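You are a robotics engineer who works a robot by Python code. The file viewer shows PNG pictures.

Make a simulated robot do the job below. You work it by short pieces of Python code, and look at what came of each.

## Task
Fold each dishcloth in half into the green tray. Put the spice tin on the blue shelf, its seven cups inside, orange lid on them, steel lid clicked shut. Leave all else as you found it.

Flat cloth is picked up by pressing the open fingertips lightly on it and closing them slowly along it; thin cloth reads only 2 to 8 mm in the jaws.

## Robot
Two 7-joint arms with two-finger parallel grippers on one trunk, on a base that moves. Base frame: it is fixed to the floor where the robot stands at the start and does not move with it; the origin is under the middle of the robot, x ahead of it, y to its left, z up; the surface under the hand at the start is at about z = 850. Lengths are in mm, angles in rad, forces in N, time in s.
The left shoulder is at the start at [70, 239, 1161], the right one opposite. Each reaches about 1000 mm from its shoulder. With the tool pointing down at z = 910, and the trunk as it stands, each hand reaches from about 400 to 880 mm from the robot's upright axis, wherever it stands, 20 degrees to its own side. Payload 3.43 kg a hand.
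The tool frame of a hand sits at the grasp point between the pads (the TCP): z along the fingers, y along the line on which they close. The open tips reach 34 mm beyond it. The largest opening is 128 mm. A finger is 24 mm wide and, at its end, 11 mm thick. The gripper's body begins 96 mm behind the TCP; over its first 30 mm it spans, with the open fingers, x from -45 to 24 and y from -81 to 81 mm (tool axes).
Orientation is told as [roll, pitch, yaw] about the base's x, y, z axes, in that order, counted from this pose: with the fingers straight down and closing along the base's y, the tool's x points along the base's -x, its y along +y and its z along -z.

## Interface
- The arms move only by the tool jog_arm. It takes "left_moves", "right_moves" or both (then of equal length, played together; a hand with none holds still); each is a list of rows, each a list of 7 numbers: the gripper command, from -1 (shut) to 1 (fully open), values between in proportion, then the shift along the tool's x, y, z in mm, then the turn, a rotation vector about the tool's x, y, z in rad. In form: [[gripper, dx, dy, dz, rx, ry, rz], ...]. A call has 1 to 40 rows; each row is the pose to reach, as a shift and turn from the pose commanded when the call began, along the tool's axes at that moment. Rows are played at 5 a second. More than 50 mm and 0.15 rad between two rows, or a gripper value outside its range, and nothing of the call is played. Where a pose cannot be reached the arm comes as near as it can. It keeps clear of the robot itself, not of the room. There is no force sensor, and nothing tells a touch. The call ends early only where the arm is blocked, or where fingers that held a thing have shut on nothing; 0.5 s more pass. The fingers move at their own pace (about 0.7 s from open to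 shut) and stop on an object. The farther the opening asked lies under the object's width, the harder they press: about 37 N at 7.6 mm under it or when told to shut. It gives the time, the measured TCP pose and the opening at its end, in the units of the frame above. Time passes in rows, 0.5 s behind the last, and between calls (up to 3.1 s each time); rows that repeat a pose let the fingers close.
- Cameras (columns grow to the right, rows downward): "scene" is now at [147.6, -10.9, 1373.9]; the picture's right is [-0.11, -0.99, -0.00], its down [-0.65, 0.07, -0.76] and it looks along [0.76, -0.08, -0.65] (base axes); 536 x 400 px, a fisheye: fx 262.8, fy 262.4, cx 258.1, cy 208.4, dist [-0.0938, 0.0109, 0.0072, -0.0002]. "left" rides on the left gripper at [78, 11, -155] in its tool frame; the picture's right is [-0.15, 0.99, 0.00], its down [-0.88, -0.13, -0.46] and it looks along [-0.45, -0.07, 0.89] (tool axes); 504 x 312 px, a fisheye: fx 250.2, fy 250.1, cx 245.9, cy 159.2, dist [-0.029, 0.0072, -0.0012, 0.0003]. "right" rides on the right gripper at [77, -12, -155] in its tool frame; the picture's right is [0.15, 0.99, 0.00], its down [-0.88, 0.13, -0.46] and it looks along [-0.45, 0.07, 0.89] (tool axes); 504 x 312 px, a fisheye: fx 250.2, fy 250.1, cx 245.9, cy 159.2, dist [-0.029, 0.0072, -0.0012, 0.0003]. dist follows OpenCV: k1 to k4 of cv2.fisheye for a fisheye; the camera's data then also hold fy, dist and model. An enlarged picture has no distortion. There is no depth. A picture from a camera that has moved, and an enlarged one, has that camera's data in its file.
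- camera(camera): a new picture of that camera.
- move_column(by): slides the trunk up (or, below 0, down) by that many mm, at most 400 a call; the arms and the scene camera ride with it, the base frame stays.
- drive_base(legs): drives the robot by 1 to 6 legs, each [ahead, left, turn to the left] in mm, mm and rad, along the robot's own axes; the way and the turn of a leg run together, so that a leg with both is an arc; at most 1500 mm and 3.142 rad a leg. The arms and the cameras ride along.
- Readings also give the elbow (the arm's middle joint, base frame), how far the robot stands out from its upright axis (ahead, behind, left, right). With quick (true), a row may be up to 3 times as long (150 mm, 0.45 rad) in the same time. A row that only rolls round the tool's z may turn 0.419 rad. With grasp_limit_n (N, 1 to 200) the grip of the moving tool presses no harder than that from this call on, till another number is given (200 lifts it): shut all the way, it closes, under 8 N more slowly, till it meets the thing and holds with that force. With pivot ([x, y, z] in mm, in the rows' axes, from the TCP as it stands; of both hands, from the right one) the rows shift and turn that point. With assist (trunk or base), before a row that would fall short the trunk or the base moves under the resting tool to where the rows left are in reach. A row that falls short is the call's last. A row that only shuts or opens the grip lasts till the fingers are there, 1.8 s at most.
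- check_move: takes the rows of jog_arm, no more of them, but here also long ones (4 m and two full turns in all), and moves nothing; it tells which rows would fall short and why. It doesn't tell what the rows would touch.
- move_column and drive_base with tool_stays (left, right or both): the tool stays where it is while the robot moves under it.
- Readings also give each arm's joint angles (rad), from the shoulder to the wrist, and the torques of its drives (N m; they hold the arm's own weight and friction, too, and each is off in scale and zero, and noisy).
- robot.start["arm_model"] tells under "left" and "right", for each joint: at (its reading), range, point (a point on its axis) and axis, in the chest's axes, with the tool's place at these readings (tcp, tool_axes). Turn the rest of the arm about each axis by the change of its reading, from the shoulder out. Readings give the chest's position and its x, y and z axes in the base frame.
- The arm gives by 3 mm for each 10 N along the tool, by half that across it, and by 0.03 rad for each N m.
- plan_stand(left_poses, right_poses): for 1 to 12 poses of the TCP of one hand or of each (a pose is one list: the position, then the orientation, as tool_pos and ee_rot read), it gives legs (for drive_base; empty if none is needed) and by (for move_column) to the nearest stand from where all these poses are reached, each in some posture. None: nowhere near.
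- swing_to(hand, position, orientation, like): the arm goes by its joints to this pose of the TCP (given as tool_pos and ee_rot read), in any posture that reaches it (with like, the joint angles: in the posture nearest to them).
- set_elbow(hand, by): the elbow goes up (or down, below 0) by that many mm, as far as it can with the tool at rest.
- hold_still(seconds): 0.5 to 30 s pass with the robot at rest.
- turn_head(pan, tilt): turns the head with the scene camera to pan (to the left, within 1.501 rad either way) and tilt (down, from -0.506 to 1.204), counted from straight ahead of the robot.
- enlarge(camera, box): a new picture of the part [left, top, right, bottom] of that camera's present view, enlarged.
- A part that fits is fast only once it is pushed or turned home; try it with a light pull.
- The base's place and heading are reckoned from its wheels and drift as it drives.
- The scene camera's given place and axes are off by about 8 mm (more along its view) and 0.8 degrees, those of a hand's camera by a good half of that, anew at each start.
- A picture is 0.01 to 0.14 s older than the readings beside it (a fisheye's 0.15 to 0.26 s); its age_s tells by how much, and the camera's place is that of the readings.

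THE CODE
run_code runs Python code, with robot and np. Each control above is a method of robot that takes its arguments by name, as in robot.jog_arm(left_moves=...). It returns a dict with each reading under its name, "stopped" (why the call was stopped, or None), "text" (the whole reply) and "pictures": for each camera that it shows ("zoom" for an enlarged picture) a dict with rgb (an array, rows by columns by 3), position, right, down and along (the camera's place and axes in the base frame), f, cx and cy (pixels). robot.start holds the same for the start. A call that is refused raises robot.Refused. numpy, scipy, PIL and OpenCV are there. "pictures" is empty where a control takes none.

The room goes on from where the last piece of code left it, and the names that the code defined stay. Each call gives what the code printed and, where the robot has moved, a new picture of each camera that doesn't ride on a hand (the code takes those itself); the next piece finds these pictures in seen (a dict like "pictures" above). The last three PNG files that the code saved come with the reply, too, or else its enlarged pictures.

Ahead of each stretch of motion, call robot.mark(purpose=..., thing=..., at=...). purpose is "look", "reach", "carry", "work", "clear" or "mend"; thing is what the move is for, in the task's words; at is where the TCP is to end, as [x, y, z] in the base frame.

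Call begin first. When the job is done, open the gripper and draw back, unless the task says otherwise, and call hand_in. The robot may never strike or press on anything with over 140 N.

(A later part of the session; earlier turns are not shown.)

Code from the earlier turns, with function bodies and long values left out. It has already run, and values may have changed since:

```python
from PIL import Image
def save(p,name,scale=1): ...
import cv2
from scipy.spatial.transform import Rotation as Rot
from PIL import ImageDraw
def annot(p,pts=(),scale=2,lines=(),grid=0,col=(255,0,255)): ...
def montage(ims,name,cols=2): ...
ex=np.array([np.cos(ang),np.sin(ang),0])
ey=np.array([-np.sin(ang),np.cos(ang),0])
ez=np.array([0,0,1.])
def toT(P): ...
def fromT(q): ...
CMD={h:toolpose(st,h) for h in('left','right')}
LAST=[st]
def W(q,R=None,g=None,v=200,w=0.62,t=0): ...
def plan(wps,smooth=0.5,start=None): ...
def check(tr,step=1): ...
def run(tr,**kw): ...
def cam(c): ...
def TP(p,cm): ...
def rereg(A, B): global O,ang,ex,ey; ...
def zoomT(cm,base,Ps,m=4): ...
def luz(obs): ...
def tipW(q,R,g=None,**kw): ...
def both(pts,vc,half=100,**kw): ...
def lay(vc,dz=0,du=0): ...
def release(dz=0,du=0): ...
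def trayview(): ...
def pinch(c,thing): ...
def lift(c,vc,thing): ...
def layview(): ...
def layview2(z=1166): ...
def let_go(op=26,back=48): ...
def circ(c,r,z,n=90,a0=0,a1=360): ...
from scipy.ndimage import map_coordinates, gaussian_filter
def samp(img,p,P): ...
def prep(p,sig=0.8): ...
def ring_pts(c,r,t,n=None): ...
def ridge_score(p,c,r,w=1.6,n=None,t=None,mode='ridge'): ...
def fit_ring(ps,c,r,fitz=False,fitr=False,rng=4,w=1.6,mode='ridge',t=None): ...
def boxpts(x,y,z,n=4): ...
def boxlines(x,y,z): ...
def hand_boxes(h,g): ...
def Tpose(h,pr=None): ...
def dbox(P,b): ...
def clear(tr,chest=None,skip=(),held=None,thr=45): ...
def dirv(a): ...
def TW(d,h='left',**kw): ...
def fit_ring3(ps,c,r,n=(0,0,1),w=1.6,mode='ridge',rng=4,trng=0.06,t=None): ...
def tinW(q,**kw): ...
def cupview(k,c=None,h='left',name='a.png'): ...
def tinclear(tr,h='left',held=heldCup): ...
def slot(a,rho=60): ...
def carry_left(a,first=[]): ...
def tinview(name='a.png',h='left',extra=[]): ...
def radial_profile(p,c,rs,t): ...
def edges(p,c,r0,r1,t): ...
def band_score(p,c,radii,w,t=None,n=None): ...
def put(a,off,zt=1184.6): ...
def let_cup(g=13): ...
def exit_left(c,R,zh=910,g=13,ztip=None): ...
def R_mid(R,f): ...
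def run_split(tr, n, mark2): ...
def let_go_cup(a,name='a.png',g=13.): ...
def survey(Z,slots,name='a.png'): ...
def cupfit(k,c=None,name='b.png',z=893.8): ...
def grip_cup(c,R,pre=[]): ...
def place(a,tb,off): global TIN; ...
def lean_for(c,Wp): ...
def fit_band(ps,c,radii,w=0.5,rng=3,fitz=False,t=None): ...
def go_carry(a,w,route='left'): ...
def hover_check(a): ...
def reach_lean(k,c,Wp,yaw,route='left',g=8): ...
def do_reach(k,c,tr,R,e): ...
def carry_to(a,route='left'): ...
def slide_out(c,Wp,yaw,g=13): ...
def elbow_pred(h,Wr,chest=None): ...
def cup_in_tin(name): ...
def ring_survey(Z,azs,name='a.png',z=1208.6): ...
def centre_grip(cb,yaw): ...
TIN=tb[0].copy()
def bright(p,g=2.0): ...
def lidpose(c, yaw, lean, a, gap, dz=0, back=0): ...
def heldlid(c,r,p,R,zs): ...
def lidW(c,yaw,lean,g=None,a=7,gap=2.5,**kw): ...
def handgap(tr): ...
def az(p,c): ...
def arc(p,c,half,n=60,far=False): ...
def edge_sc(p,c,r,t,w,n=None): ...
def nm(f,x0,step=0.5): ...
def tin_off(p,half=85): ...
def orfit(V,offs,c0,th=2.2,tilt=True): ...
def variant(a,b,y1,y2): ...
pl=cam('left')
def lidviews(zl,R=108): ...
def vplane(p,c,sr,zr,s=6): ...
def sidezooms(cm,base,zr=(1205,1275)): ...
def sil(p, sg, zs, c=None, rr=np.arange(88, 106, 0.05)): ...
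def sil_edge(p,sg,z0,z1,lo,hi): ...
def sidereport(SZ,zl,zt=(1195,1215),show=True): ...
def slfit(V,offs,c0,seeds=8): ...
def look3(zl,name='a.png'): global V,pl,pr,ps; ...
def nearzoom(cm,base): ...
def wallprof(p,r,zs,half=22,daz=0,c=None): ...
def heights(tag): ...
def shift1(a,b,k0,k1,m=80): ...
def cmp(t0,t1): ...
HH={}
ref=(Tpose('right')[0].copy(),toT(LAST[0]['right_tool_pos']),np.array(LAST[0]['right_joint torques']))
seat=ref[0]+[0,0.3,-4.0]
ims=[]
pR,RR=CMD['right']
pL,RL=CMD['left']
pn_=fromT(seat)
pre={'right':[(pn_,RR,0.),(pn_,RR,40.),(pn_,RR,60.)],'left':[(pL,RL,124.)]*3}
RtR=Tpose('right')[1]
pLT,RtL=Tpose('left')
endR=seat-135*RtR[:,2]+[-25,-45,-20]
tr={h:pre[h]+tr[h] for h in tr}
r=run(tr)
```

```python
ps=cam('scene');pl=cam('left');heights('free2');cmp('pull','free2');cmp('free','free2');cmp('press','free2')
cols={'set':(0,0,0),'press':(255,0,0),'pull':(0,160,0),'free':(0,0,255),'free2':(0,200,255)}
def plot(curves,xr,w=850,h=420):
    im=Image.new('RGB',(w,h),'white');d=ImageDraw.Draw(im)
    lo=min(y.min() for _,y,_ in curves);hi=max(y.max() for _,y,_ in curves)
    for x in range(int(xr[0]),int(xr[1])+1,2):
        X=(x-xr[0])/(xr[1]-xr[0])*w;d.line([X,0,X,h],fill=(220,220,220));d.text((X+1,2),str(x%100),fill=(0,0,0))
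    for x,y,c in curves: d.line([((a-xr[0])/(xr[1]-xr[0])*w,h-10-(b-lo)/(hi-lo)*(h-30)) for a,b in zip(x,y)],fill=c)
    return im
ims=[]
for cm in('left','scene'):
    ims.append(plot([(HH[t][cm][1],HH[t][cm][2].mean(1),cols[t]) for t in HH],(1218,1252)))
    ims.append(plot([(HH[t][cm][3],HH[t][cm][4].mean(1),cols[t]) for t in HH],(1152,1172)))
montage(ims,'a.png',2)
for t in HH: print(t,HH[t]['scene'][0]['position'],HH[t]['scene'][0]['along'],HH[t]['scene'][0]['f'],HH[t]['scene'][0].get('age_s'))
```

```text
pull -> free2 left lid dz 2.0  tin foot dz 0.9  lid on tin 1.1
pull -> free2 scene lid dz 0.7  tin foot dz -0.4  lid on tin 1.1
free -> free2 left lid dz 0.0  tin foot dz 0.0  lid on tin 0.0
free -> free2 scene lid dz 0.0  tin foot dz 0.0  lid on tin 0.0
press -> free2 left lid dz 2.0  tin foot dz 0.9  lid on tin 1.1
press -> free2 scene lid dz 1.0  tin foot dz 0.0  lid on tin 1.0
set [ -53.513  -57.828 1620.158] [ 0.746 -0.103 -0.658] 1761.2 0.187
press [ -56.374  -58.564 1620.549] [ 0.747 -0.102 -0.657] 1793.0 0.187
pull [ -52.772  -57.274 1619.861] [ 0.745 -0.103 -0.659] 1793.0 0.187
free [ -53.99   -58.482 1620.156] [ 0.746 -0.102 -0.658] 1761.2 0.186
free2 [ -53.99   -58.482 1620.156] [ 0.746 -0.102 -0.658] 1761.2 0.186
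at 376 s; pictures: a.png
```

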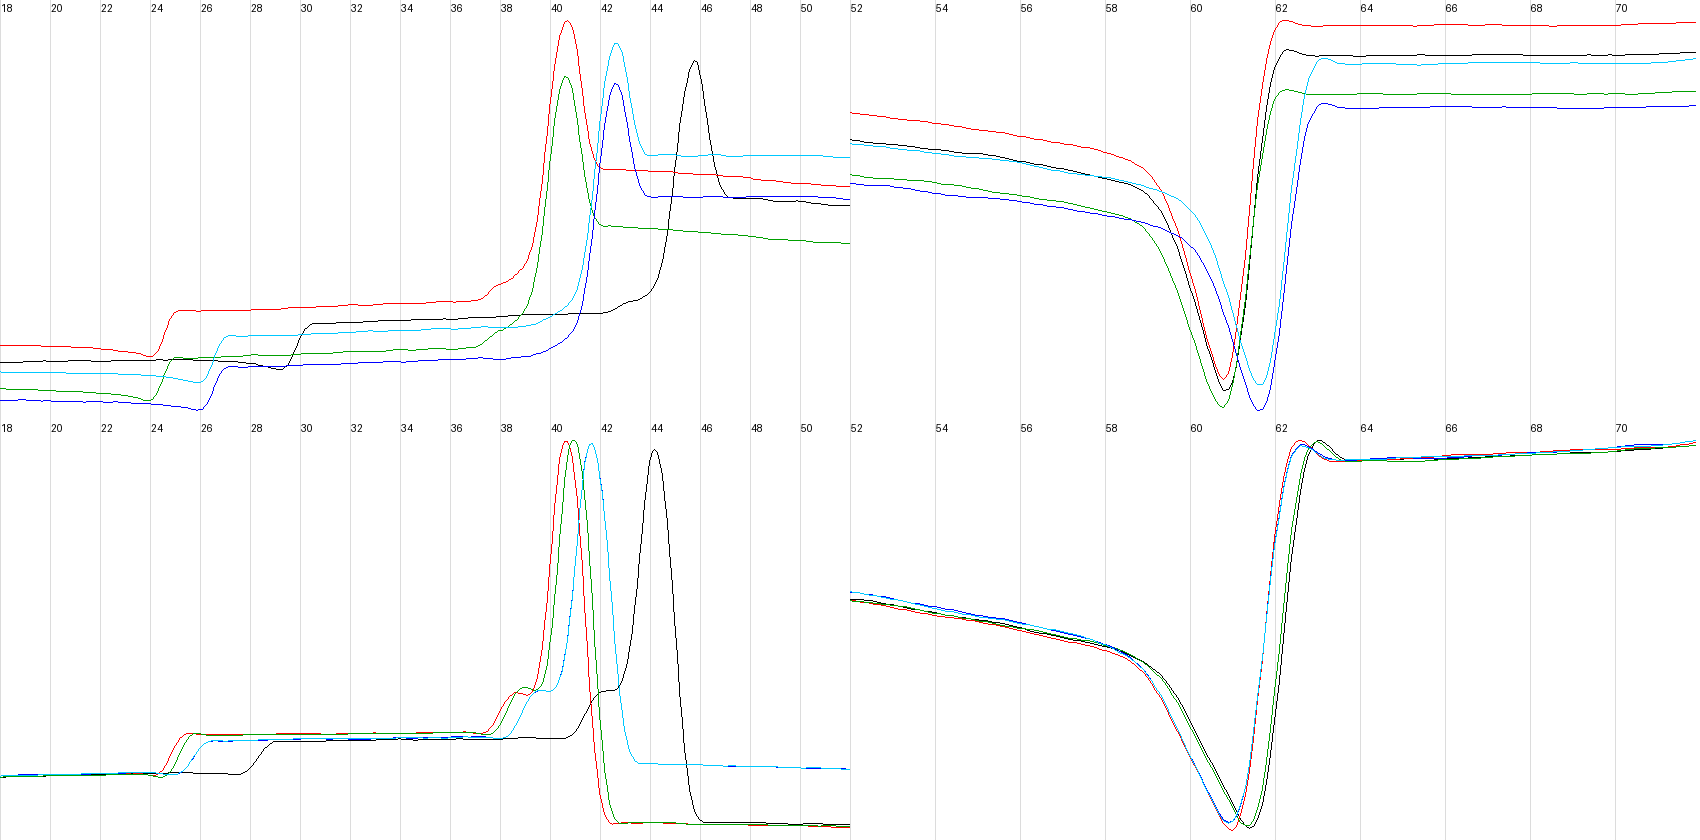

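```python
pr=cam('right')
SZ={c:sidezooms(c,b,zr=(1190,1255)) for c,b in(('right',pr),('left',pl),('scene',ps))}
sidereport(SZ,(1229,1237),zt=(1180,1196))
ims=[]
for t in('set','press','pull','free'):
    p=HH[t]['scene'][0];im,n=vplane(p,TIN,(-40,110),(1120,1262),s=5);ims.append(Image.fromarray(im))
    HH[t]['vp']=im.astype(np.float32)
montage(ims,'a.png',2)
def reg(a,b,box):
    x0,x1,z0,z1=box;sl=np.s_[int((1262-z1)*5):int((1262-z0)*5),int((x0+40)*5):int((x1+40)*5)]
    ga,gb=[np.linalg.norm(np.stack(np.gradient(gaussian_filter(x,(2,2,0)),axis=(0,1))),axis=(0,3)).astype(np.float32) for x in(a,b)]
    T=ga[sl];m=25;S=gb[max(sl[0].start-m,0):sl[0].stop+m,max(sl[1].start-m,0):sl[1].stop+m]
    R=cv2.matchTemplate(S,T,cv2.TM_CCOEFF_NORMED);R=cv2.resize(R,None,fx=4,fy=4,interpolation=cv2.INTER_CUBIC);j,i=np.unravel_index(R.argmax(),R.shape)
    return round(((i+.5)/4-.5-min(m,sl[1].start))/5,2),round(-((j+.5)/4-.5-min(m,sl[0].start))/5,2),round(float(R.max()),2)
for t in('set','press','free'):
    print(t,'stem',reg(HH['pull']['vp'],HH[t]['vp'],(-8,10,1232,1243)),'foot corner',reg(HH['pull']['vp'],HH[t]['vp'],(75,102,1128,1175)),'lid side',reg(HH['pull']['vp'],HH[t]['vp'],(85,103,1195,1222)))
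```

```text
right n [ 0.56 -0.83] tin r [np.float64(94.2), np.float64(95.6)] lid r [np.float64(97.0), np.float64(98.75)] str [4.8, 4.1, 4.6, 5.5] offset along n 0.17
left n [-0.94 -0.35] tin r [np.float64(94.8), np.float64(94.95)] lid r [np.float64(97.65), np.float64(97.95)] str [3.8, 10.3, 5.8, 8.7] offset along n 0.07
scene n [ 0.4  -0.91] tin r [np.float64(94.7), np.float64(95.25)] lid r [np.float64(97.5), np.float64(98.6)] str [4.3, 5.9, 4.1, 6.4] offset along n 0.27
offset [ 0.008 -0.255]
set stem (np.float64(0.48), np.float64(3.68), 0.87) foot corner (np.float64(-0.08), np.float64(-1.02), 0.92) lid side (np.float64(0.28), np.float64(2.12), 0.99)
press stem (np.float64(-0.08), np.float64(-0.12), 1.0) foot corner (np.float64(0.08), np.float64(-0.72), 0.96) lid side (np.float64(0.08), np.float64(0.08), 1.0)
free stem (np.float64(0.57), np.float64(0.72), 0.99) foot corner (np.float64(0.52), np.float64(-0.92), 0.99) lid side (np.float64(1.08), np.float64(1.72), 1.0)
at 376 s; pictures: b.png, a.png
```

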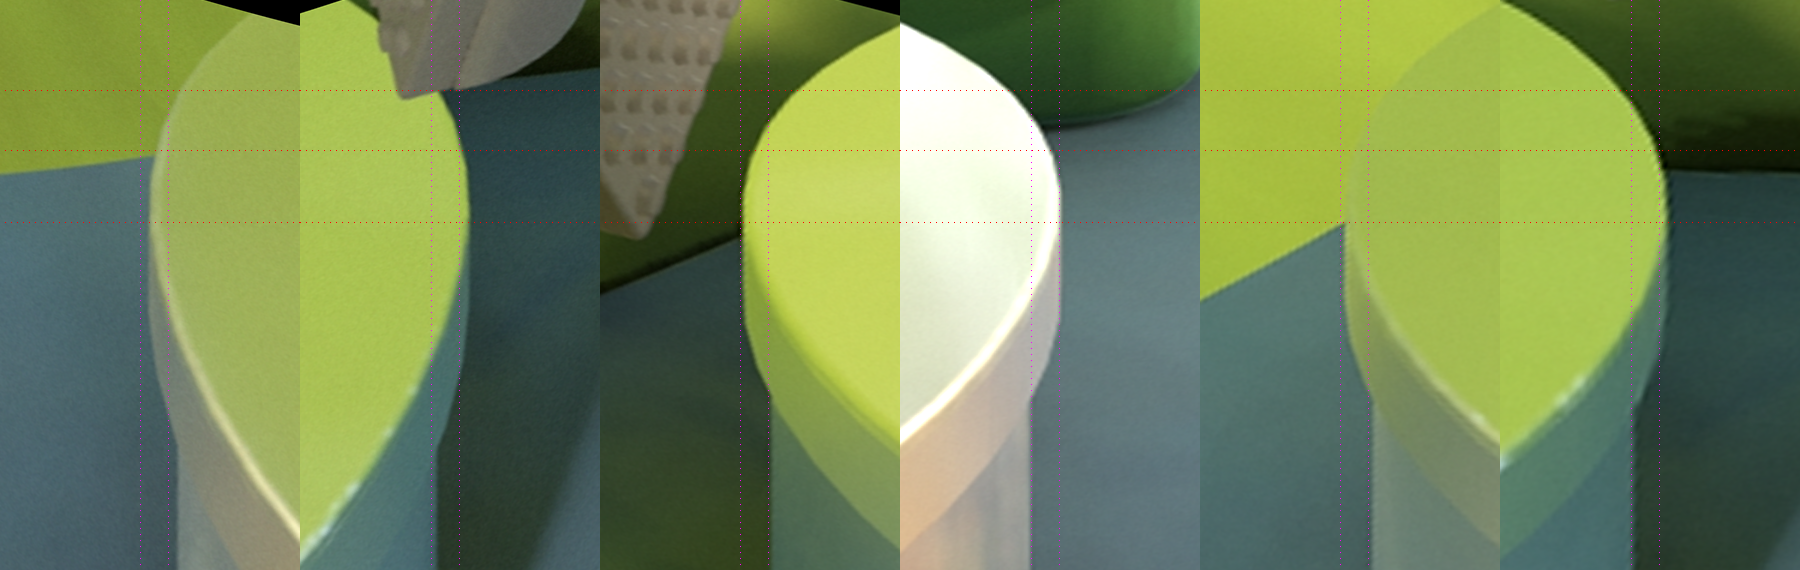

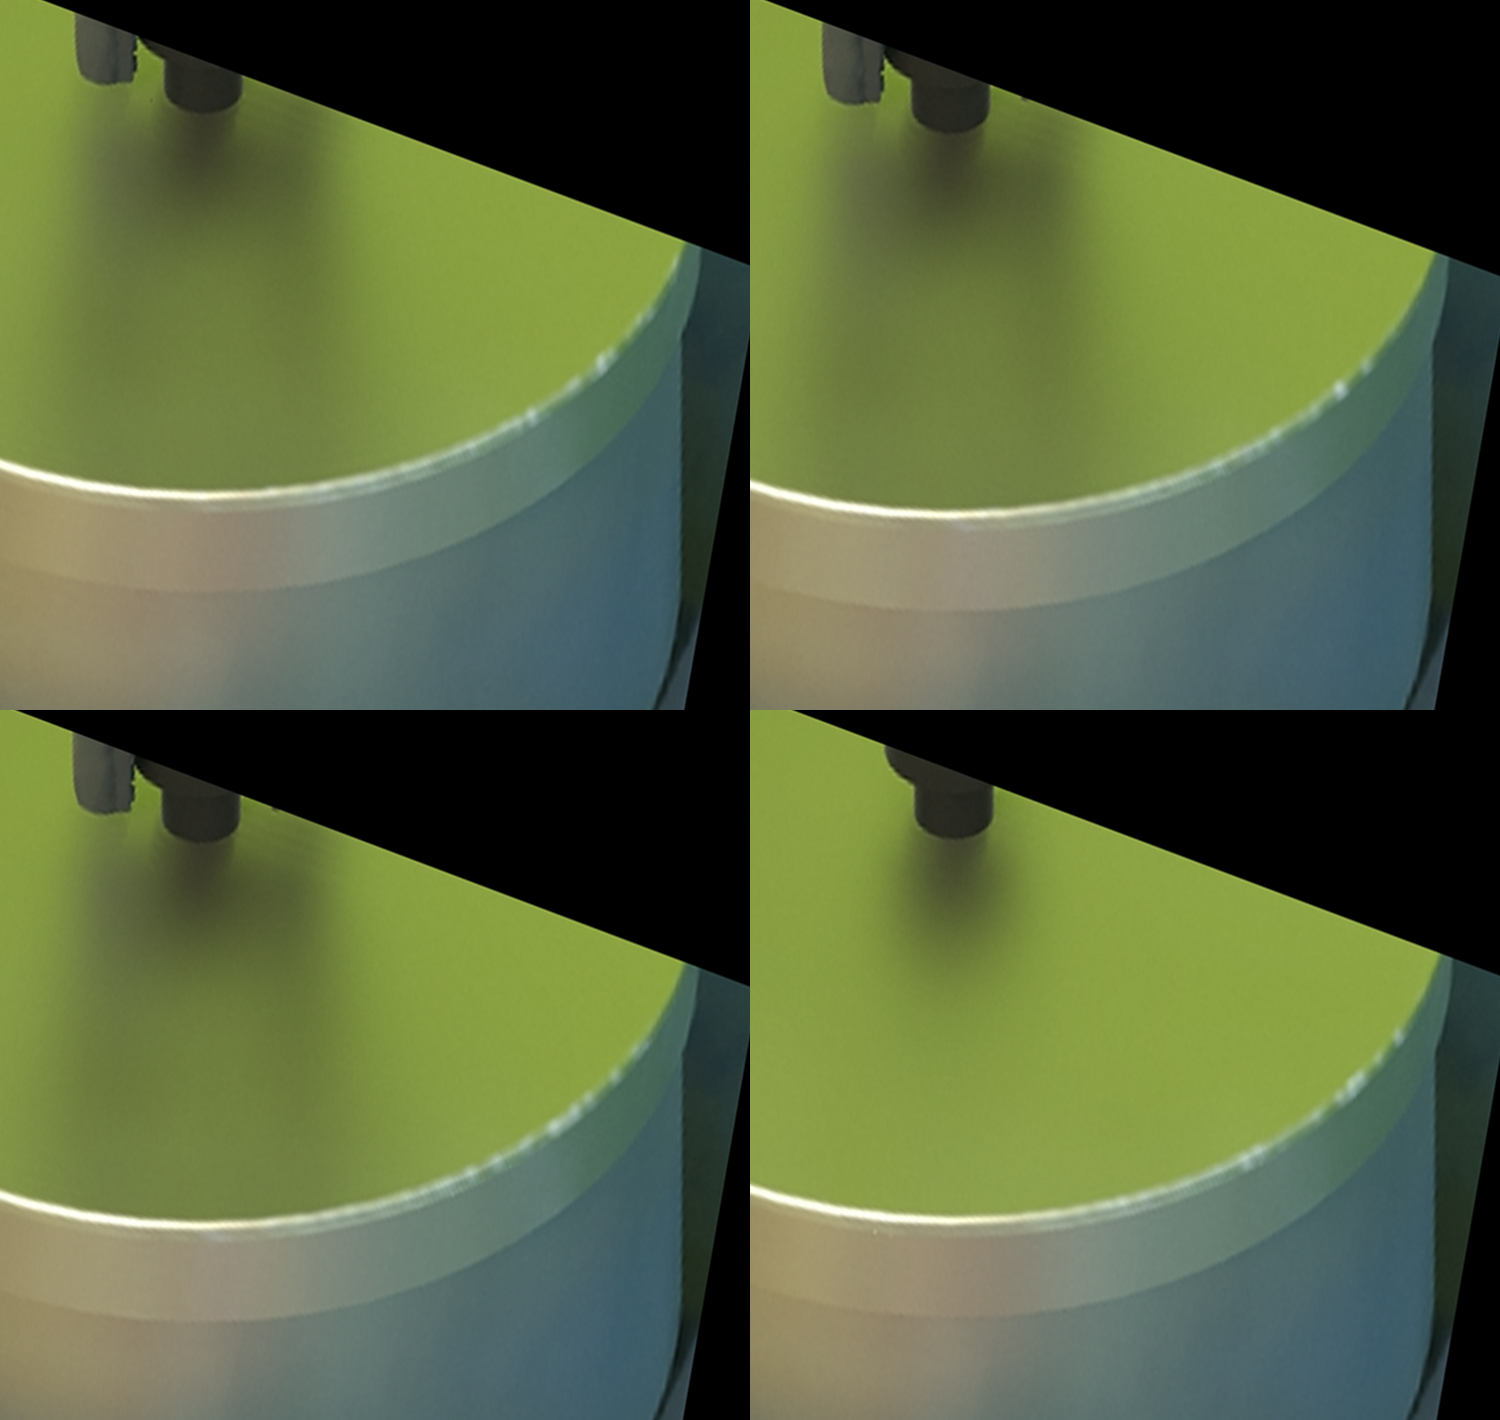

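```python
seat2=seat+[0,-0.3,1.1]
tr=plan({'right':[W(seat2-48*RtR[:,2]+[0,0,8],RR,g=58,v=170),W(seat2,RR,g=44,v=80)]})
p_,R_,_=tr['right'][-1]
tr['right']+=[(p_,R_,35.),(p_,R_,28.),(p_,R_,0.)]
r=check(tr);assert 'every row' in r['text']
robot.mark(purpose='mend',thing='steel lid',at=fromT(seat2).tolist())
r=run(tr);print(len(tr['right']),r['right_joint torques'])
ref2=(toT(r['right_tool_pos']),np.array(r['right_joint torques']),toT(r['chest position']))
look3(1242);heights('regrip');cmp('free','regrip')
```

```text
every row is in reach
left T [ 368.3  354.9 1385.8] err [ 1.1  0.6 -1.3] rot err [-0.003  0.006  0.001] grip 124.6 elbow [  33.  587. 1433.] q [1.703, 1.264, -1.236, 1.698, 2.079, -1.546, -0.656]
right T [ 442.1  159.  1279.2] err [ 0.8 -0.7 -0.6] rot err [-0.002 -0.001 -0.001] grip 26.6 elbow [ 289. -234. 1482.] q [1.763, -0.059, -1.588, 1.517, -1.901, 1.325, -1.941]
t 379.6 chest [-192.1  -45.6 1401.2]
12 [24.88, 3.14, 8.91, -2.46, -0.65, -0.24, -0.09]
free -> regrip left lid dz -0.2  tin foot dz -0.6  lid on tin 0.4
free -> regrip scene lid dz 0.0  tin foot dz -0.1  lid on tin 0.1
at 380 s; pictures: scene, a.png
```

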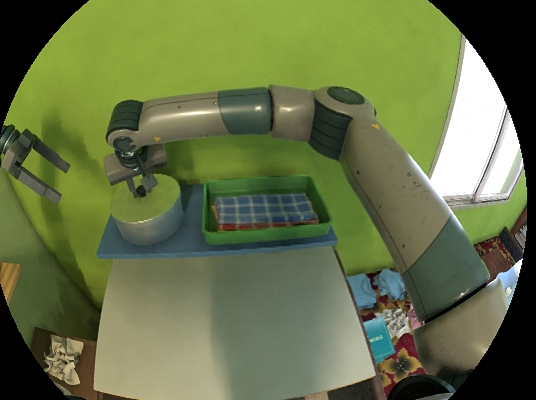

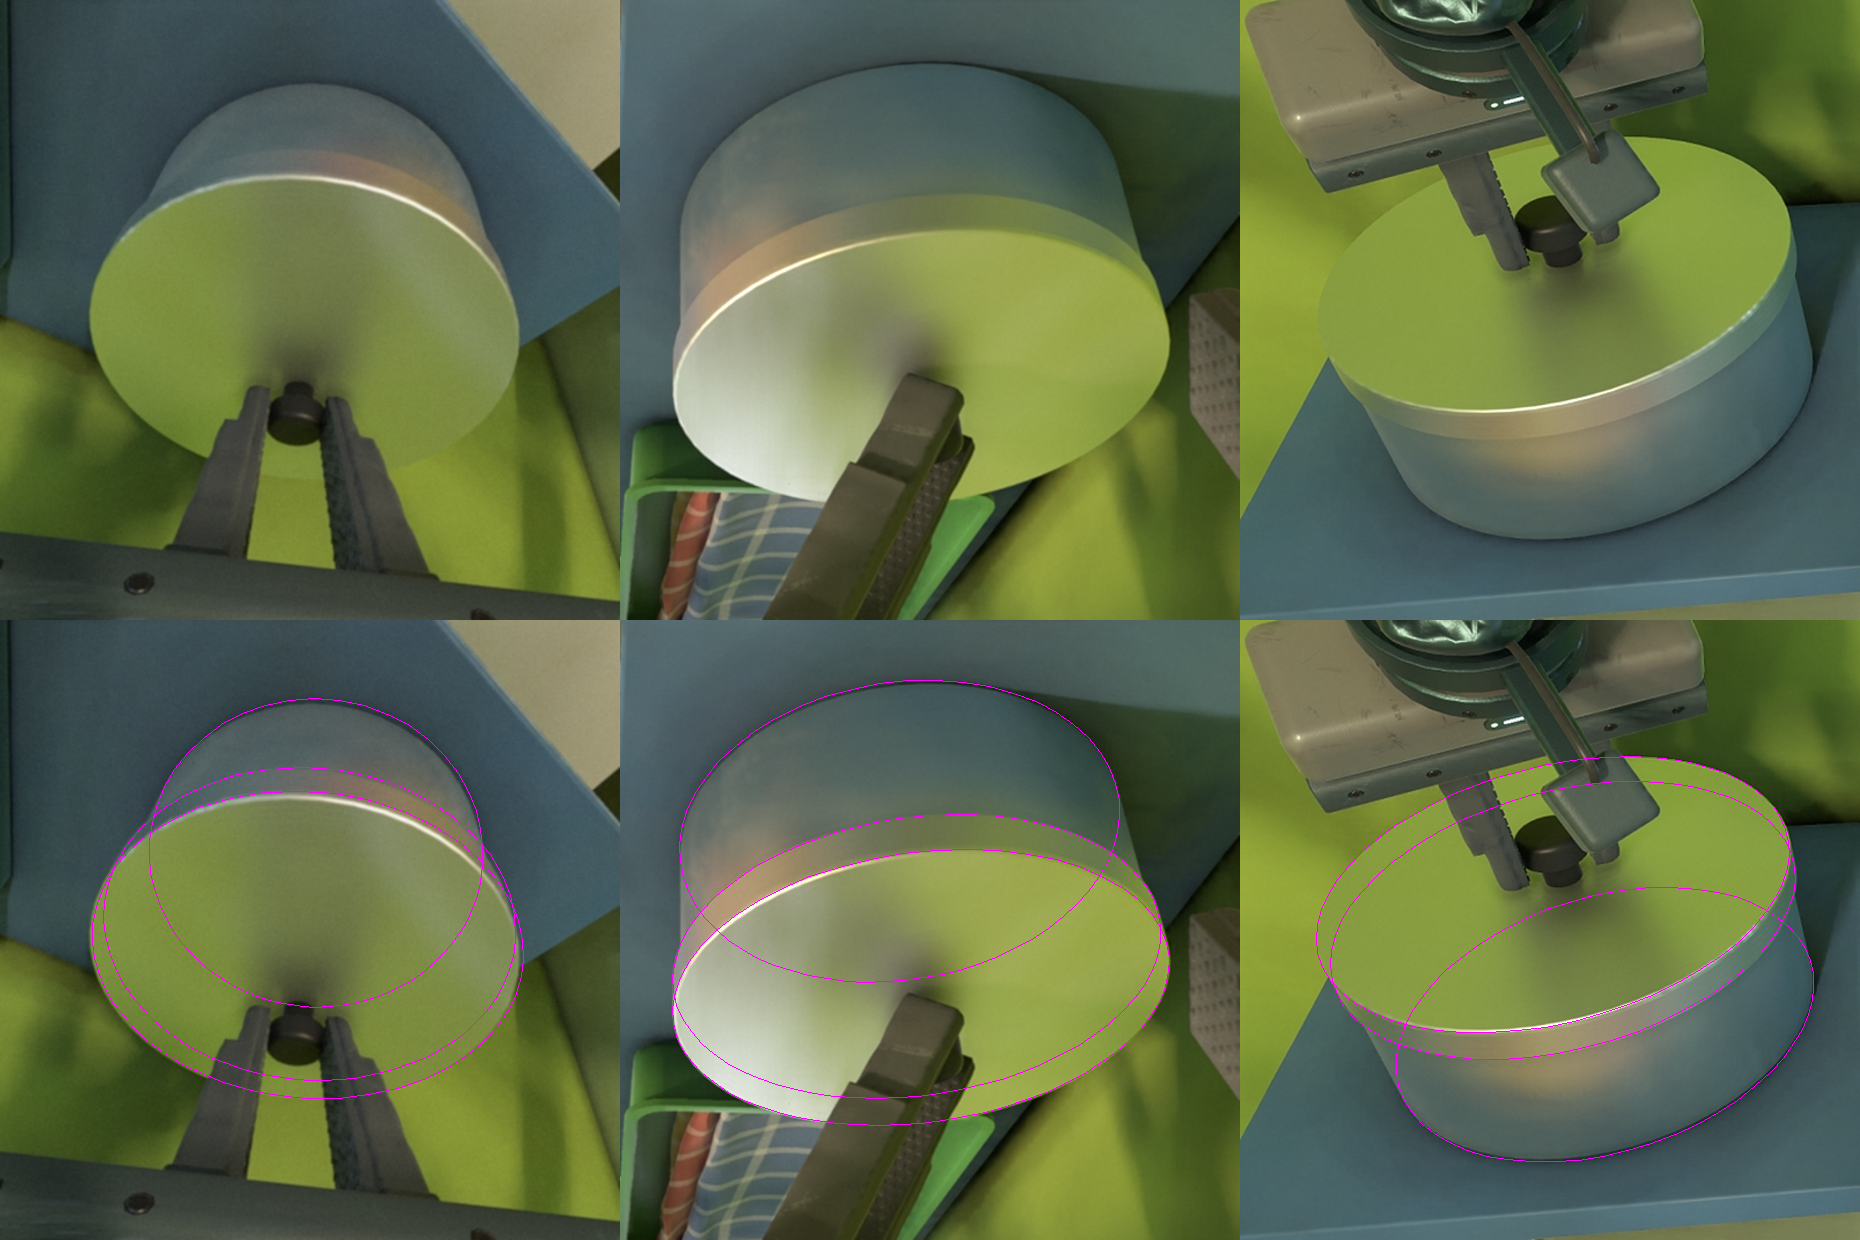

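```python
def state(r,ref): print('moved',np.round(toT(r['right_tool_pos'])-ref[0],2),'lag z',round(float(r['right_tool_pos'][2]-CMD['right'][0][2]),2),'dtorque',np.round(np.array(r['right_joint torques'])-ref[1],2),'chest',np.round(toT(r['chest position'])-ref[2],2),'t',r['clock'])
robot.mark(purpose='work',thing='steel lid',at=fromT(seat2+[0,0,2]).tolist())
r=run({'right':[(fromT(seat2+[0,0,z]),RR,0.) for z in(0.7,1.4,2.0)]});state(r,ref2)
r=robot.hold_still(seconds=0.8);state(r,ref2);LAST[0]=r
look3(1242);heights('pull2');cmp('regrip','pull2')
```

```text
left T [ 368.3  354.7 1386. ] err [ 1.1  0.3 -1.1] rot err [-0.001  0.004  0.002] grip 124.6 elbow [  33.  587. 1433.] q [1.703, 1.264, -1.236, 1.7, 2.079, -1.546, -0.656]
right T [ 442.4  159.4 1280.8] err [ 1.1 -0.4 -1. ] rot err [-0.003 -0.001  0.001] grip 26.6 elbow [ 289. -233. 1483.] q [1.765, -0.061, -1.587, 1.513, -1.897, 1.326, -1.944]
t 380.7 chest [-192.1  -45.7 1401.3]
moved [0.28 0.35 1.6 ] lag z -0.99 dtorque [ 0.9  -0.79  0.53 -0.33 -0.02 -0.08 -0.01] chest [ 0.04 -0.09  0.1 ] t 380.7
moved [0.38 0.61 1.8 ] lag z -0.79 dtorque [ 0.46 -0.91  0.17 -0.29 -0.06 -0.17  0.05] chest [-0.05 -0.13  0.1 ] t 381.5
regrip -> pull2 left lid dz 1.5  tin foot dz 0.0  lid on tin 1.5
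regrip -> pull2 scene lid dz 2.2  tin foot dz 0.0  lid on tin 2.2
at 382 s; pictures: scene, a.png
```

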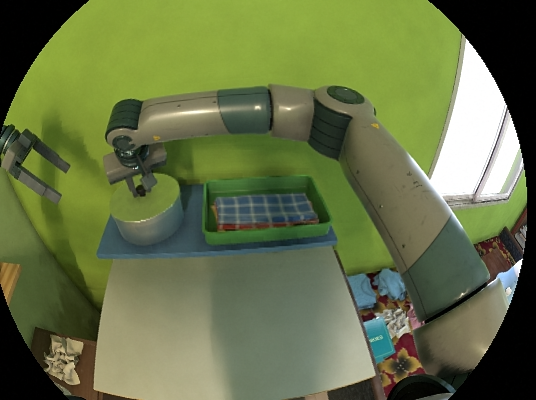

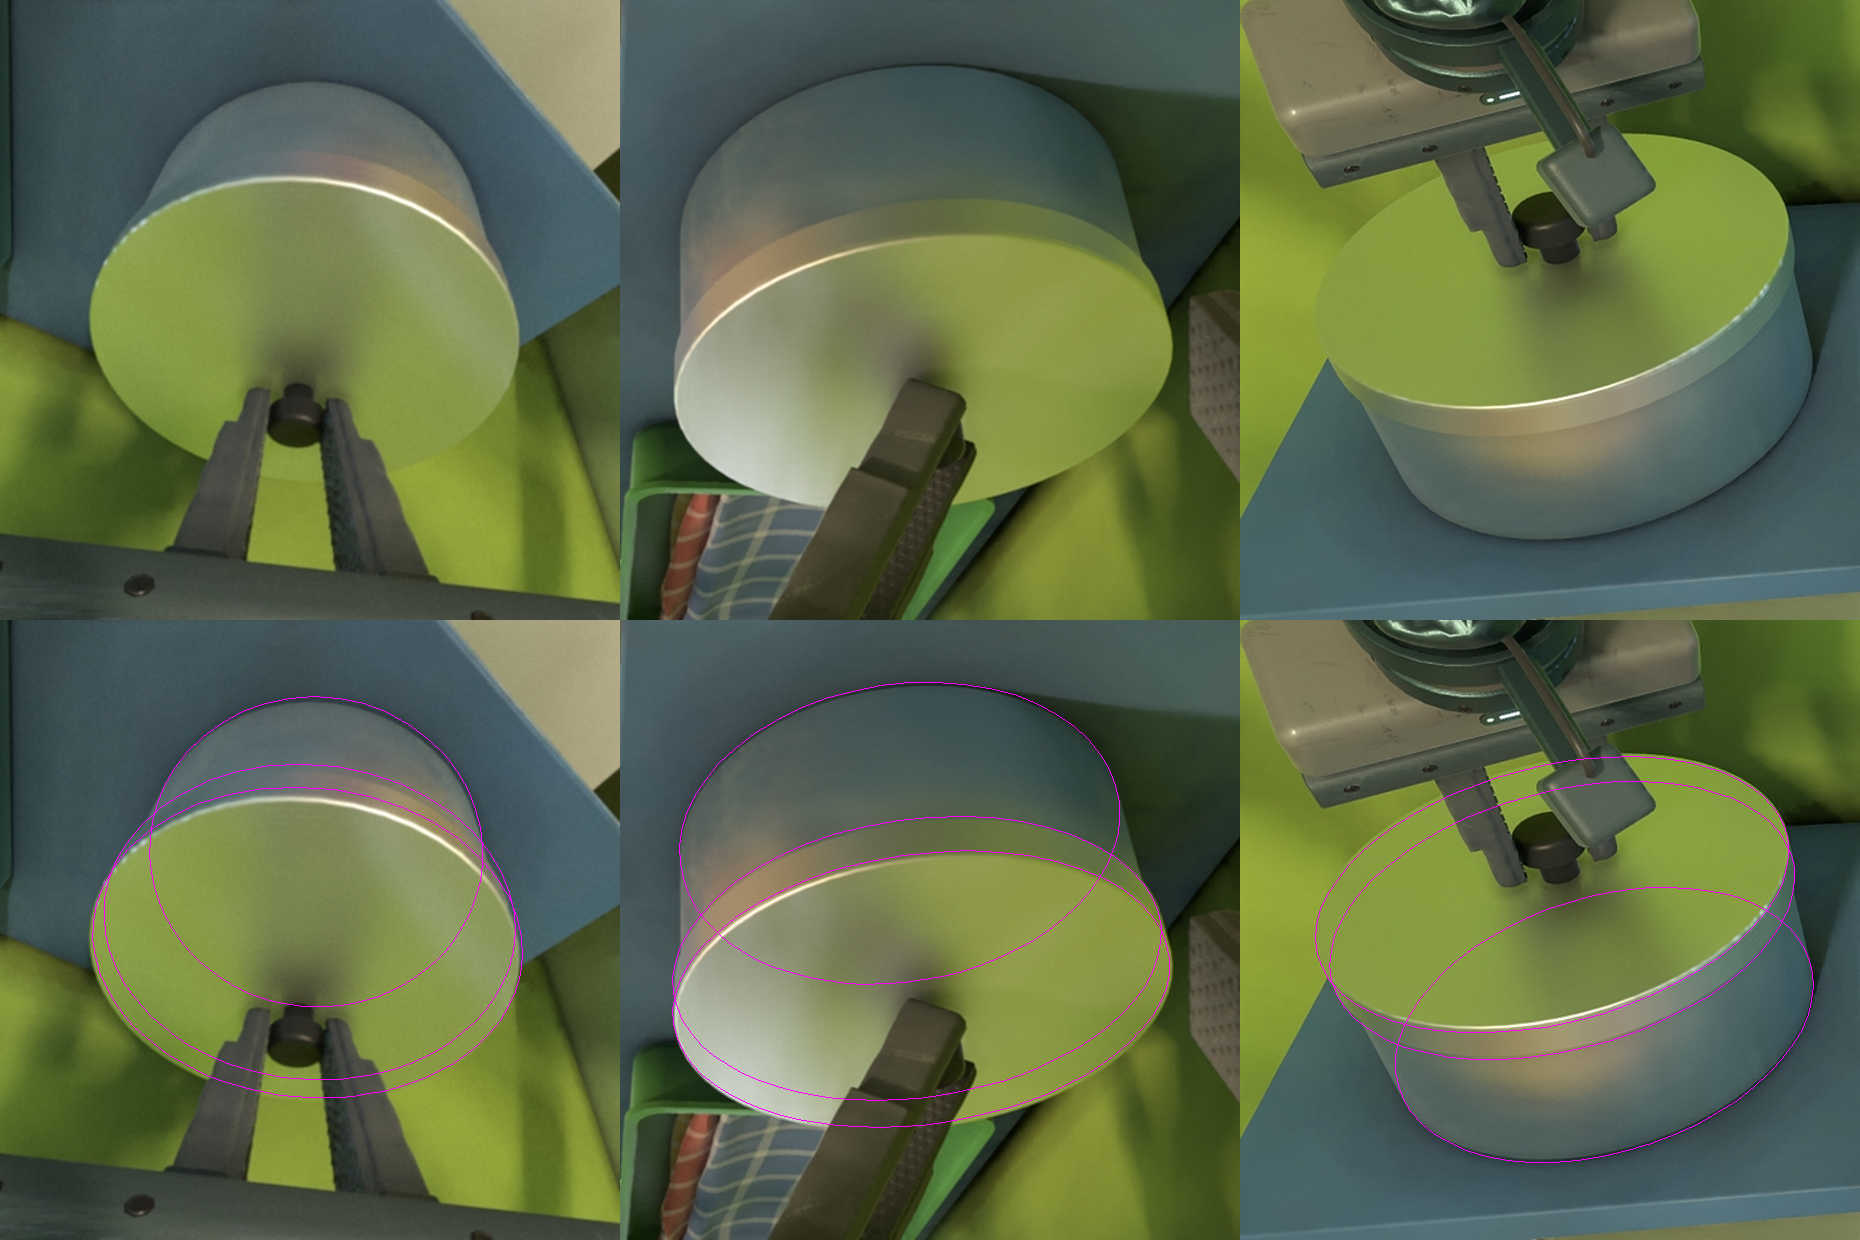

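```python
am=robot.start['arm_model']['right'];print(am.keys() if isinstance(am,dict) else type(am))
def jac(q,r):
    at=np.array(am['at'],float);P=np.array(am['point'],float);A=np.array(am['axis'],float)
    R=np.eye(3);t=np.zeros(3);ps_=[];as_=[]
    for i in range(7):
        p=R@P[i]+t;a=R@A[i];ps_.append(p);as_.append(a)
        Q=Rot.from_rotvec(a*(q[i]-at[i])).as_matrix();R=Q@R;t=Q@(t-p)+p
    M=np.array(r['chest axes']).T;c=np.array(r['chest position']);T=np.stack([ex,ey,ez])
    ps_=[toT(M@p+c) for p in ps_];as_=[T@M@a for a in as_];tcp=toT(M@(R@np.array(am['tcp'])+t)+c)
    return np.array(ps_),np.array(as_),tcp
try:
    Pj,Aj,tcp=jac(LAST[0]['right_joint angles'],LAST[0]);print(tcp)
    K=np.array([451,165,1260.]);J=np.cross(Aj,K-Pj)/1000
    free=np.mean([[25.45,3.48,9.09,-2.44,-0.63,-0.33,-0.07],[24.78,2.3,8.76,-2.64,-0.64,-0.5,-0.09]],0)
    for nm_,tq in(('press',[15.82,1.22,2.55,-1.89,0.85,0.16,-0.02]),('pull',[27.7,3.67,10.58,-2.51,-0.97,-0.26,-0.09]),('pull2',LAST[0]['right_joint torques'])):
        w=np.array([1,1,2,2,5,5,5.]);F=np.linalg.lstsq(J*w[:,None],(np.array(tq)-free)*w,rcond=None)[0];print(nm_,F,np.round(np.array(tq)-free-J@F,2))
except Exception as e: print(e,am)
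```

```text
dict_keys(['at', 'range', 'point', 'axis', 'slides', 'tcp', 'tool_axes'])
[ 438.424  160.743 1283.751]
press [  2.175   1.286 -16.095] [-0.33 -0.5   0.07  0.07 -0.07  0.06  0.05]
pull [-1.326 -1.667  4.828] [-0.01  0.03 -0.02  0.09 -0.02  0.   -0.01]
pull2 [0.145 0.136 0.285] [ 0.04 -0.68  0.02 -0.15 -0.01  0.05  0.04]
at 382 s; pictures: none, as the robot has not moved
```

```python
seat3=seat2+[-0.1,-0.4,0]
robot.mark(purpose='mend',thing='steel lid',at=fromT(seat3+[0,0,1.5]).tolist())
tr=plan({'right':[W(seat3+[0,0,24],RR,v=50),W(seat3+[0,0,24],RR,t=0.15),W(seat3+[0,0,1.5],RR,v=30)]},smooth=0.3)
print([round(Tpose('right',t[:2])[0][2]-seat3[2],1) for t in tr['right']])
r=run(tr);state(r,ref2)
look3(1243);heights('set2');cmp('regrip','set2')
SZ={c:sidezooms(c,b,zr=(1190,1255)) for c,b in(('right',pr),('left',pl),('scene',ps))}
sidereport(SZ,(1231,1239),zt=(1180,1196),show=False)
```

```text
[np.float64(5.1), np.float64(13.2), np.float64(21.1), np.float64(23.0), np.float64(18.9), np.float64(13.6), np.float64(8.2), np.float64(3.4), np.float64(1.5)]
left T [ 368.3  354.8 1385.9] err [ 1.   0.4 -1.2] rot err [-0.001  0.004  0.002] grip 124.6 elbow [  33.  587. 1433.] q [1.703, 1.264, -1.236, 1.7, 2.079, -1.546, -0.658]
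right T [ 442.6  159.3 1280.7] err [ 1.4 -0.1 -0.6] rot err [-0.002 -0.001  0.001] grip 26.6 elbow [ 289. -233. 1483.] q [1.766, -0.061, -1.588, 1.513, -1.895, 1.325, -1.944]
t 383.7 chest [-192.1  -45.7 1401.3]
moved [0.46 0.21 1.5 ] lag z -0.59 dtorque [-0.13 -0.91  0.19 -0.41 -0.11 -0.04 -0.02] chest [ 0.04 -0.09  0.1 ] t 383.7
regrip -> set2 left lid dz 3.6  tin foot dz -0.1  lid on tin 3.7
regrip -> set2 scene lid dz 2.6  tin foot dz 0.1  lid on tin 2.5
right n [ 0.5  -0.87] tin r [np.float64(93.6), np.float64(94.45)] lid r [np.float64(95.95), np.float64(97.55)] str [5.1, 4.8, 3.1, 4.1] offset along n 0.37
left n [-0.94 -0.35] tin r [np.float64(95.15), np.float64(94.9)] lid r [np.float64(97.6), np.float64(97.9)] str [3.6, 10.0, 4.5, 7.3] offset along n 0.27
scene n [ 0.4  -0.92] tin r [np.float64(95.25), np.float64(94.75)] lid r [np.float64(97.15), np.float64(98.95)] str [4.3, 5.5, 4.1, 5.9] offset along n 1.15
offset [-0.013 -0.864]
at 384 s; pictures: scene, a.png
```

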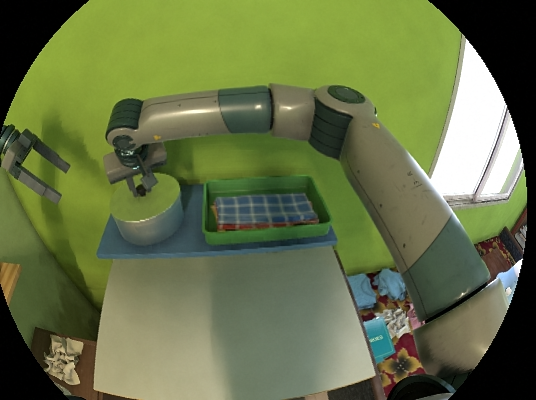

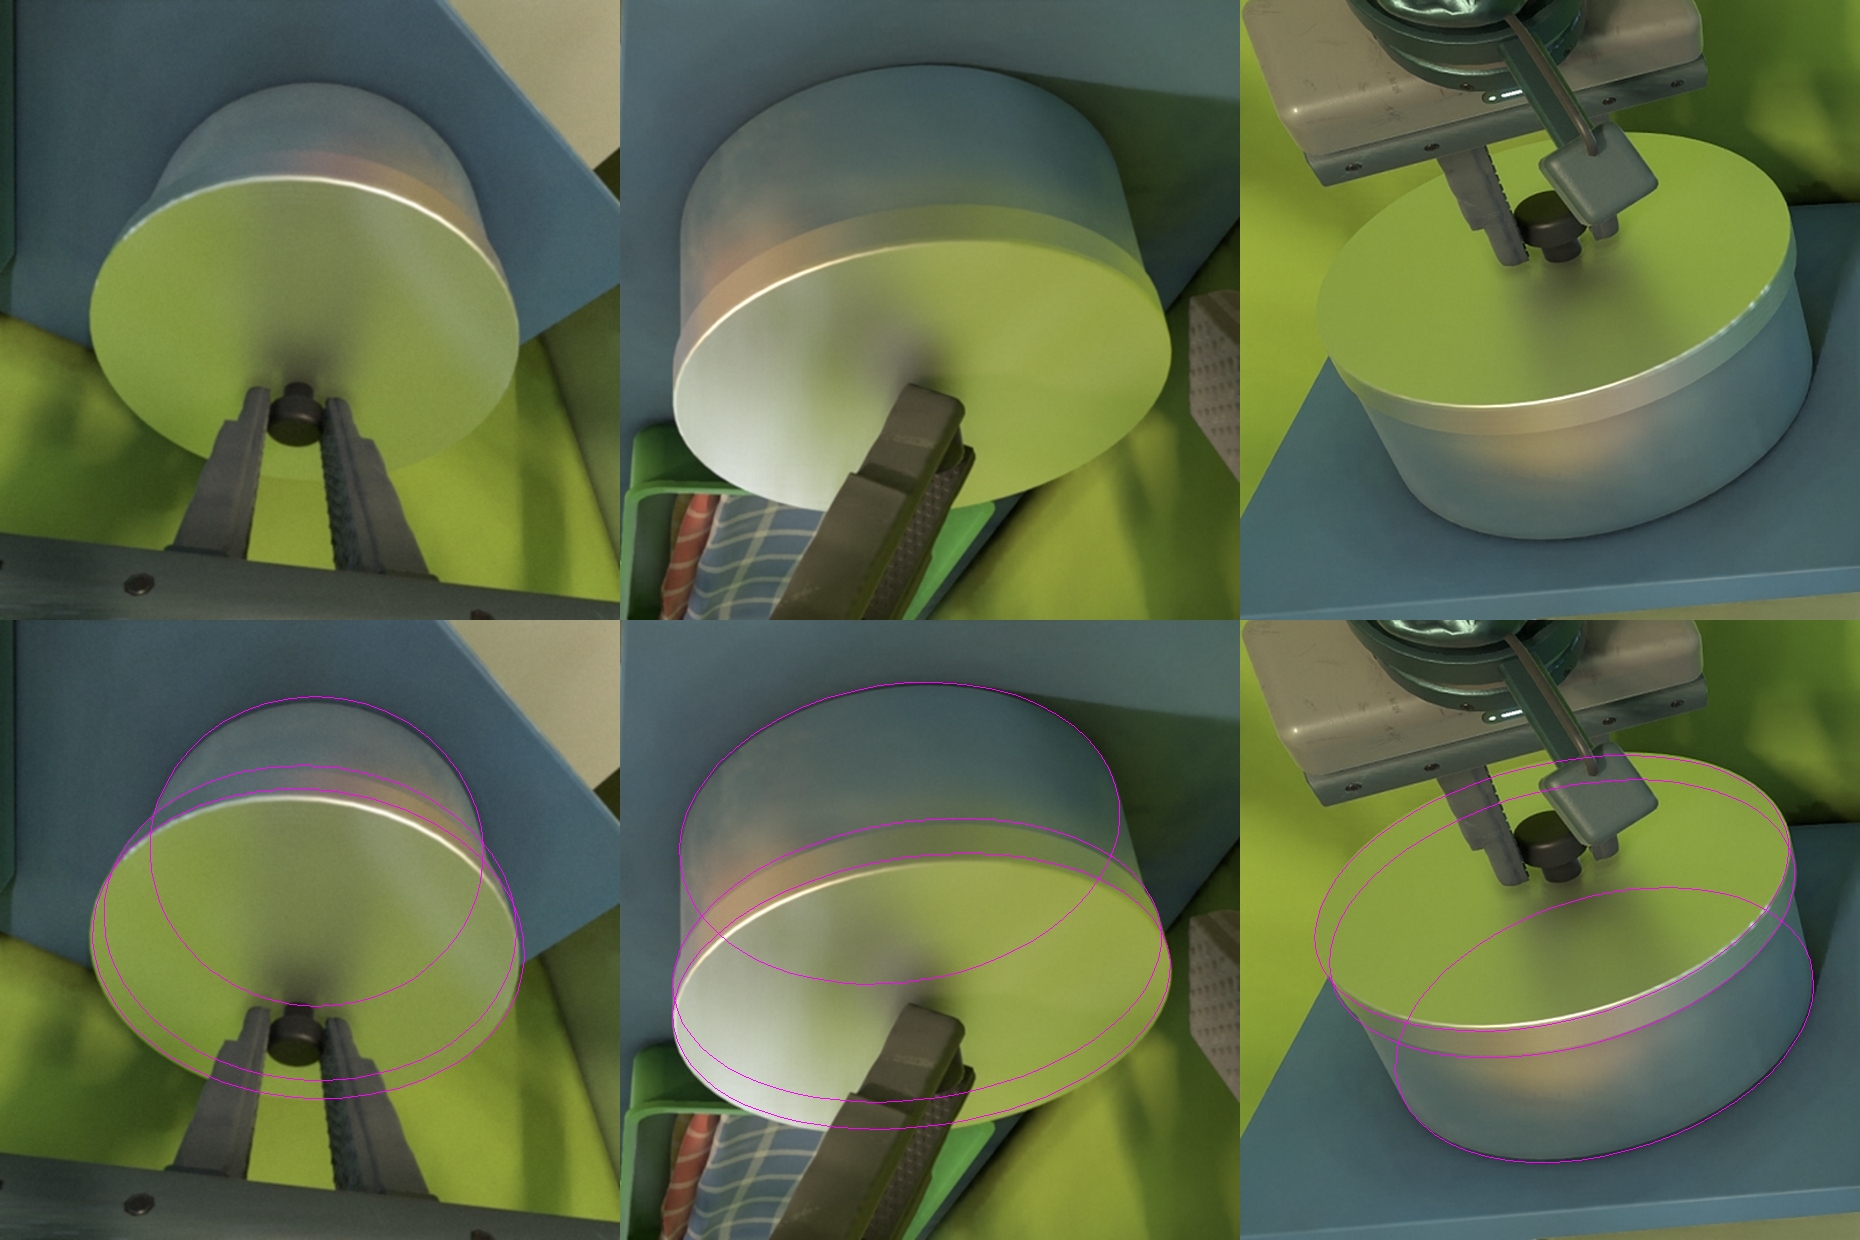

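```python
seat4=seat3+[0,0.7,-1.1]
robot.mark(purpose='work',thing='steel lid',at=fromT(seat4).tolist())
tr=plan({'right':[W(seat4+[0,0,1],RR,v=8),W(seat4+3.6*dirv(25)+[0,0,-17],RR,v=18)]},smooth=0.3)
print(len(tr['right']))
r=run(tr);state(r,ref2);print(r['text'][:200])
r=robot.hold_still(seconds=0.6);state(r,ref2);LAST[0]=r
def force(r):
    w=np.array([1,1,2,2,5,5,5.]);return np.round(np.linalg.lstsq(J*w[:,None],(np.array(r['right_joint torques'])-free)*w,rcond=None)[0],1)
print('force',force(r),r['right_grip_width'])
look3(1241);heights('press2');cmp('regrip','press2');cmp('press','press2')
```

```text
8
left T [ 366.   353.5 1387.1] err [-1.3 -0.8 -0. ] rot err [-0.001  0.003  0.002] grip 124.6 elbow [  34.  587. 1433.] q [1.7, 1.26, -1.237, 1.691, 2.079, -1.546, -0.663]
right T [ 442.1  159.4 1276. ] err [-2.4 -2.2 14.3] rot err [-0.001 -0.018 -0.001] grip 26.6 elbow [ 290. -233. 1478.] q [1.754, -0.063, -1.599, 1.513, -1.922, 1.311, -1.934]
t 385.4 chest [-196.6  -47.8 1401.6]
moved [-0.03  0.31 -3.2 ] lag z 14.31 dtorque [-14.77  -3.39  -9.63   1.3    2.76   0.32   0.02] chest [-4.52 -2.14  0.4 ] t 385.4
clock: 385.4
left_tool_pos: [791.9, 139.3, 1387.1]
left_ee_rot: [-0.003, -0.612, -1.641]
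left_grip_width: 124.6
left_joint angles: [1.7, 1.26, -1.237, 1.691, 2.079, -1.546, -0.663]
left_joint torques:
moved [-0.03  0.31 -3.2 ] lag z 14.31 dtorque [-14.91  -3.84 -10.71   1.09   2.85   0.43   0.04] chest [-4.75 -2.36  0.2 ] t 386.0
force [  3.    3.3 -27.5] 26.6
regrip -> press2 left lid dz -1.6  tin foot dz -0.1  lid on tin -1.5
regrip -> press2 scene lid dz -0.9  tin foot dz 0.4  lid on tin -1.3
press -> press2 left lid dz 0.1  tin foot dz 0.2  lid on tin -0.1
press -> press2 scene lid dz 0.1  tin foot dz 0.3  lid on tin -0.2
at 386 s; pictures: scene, a.png
```

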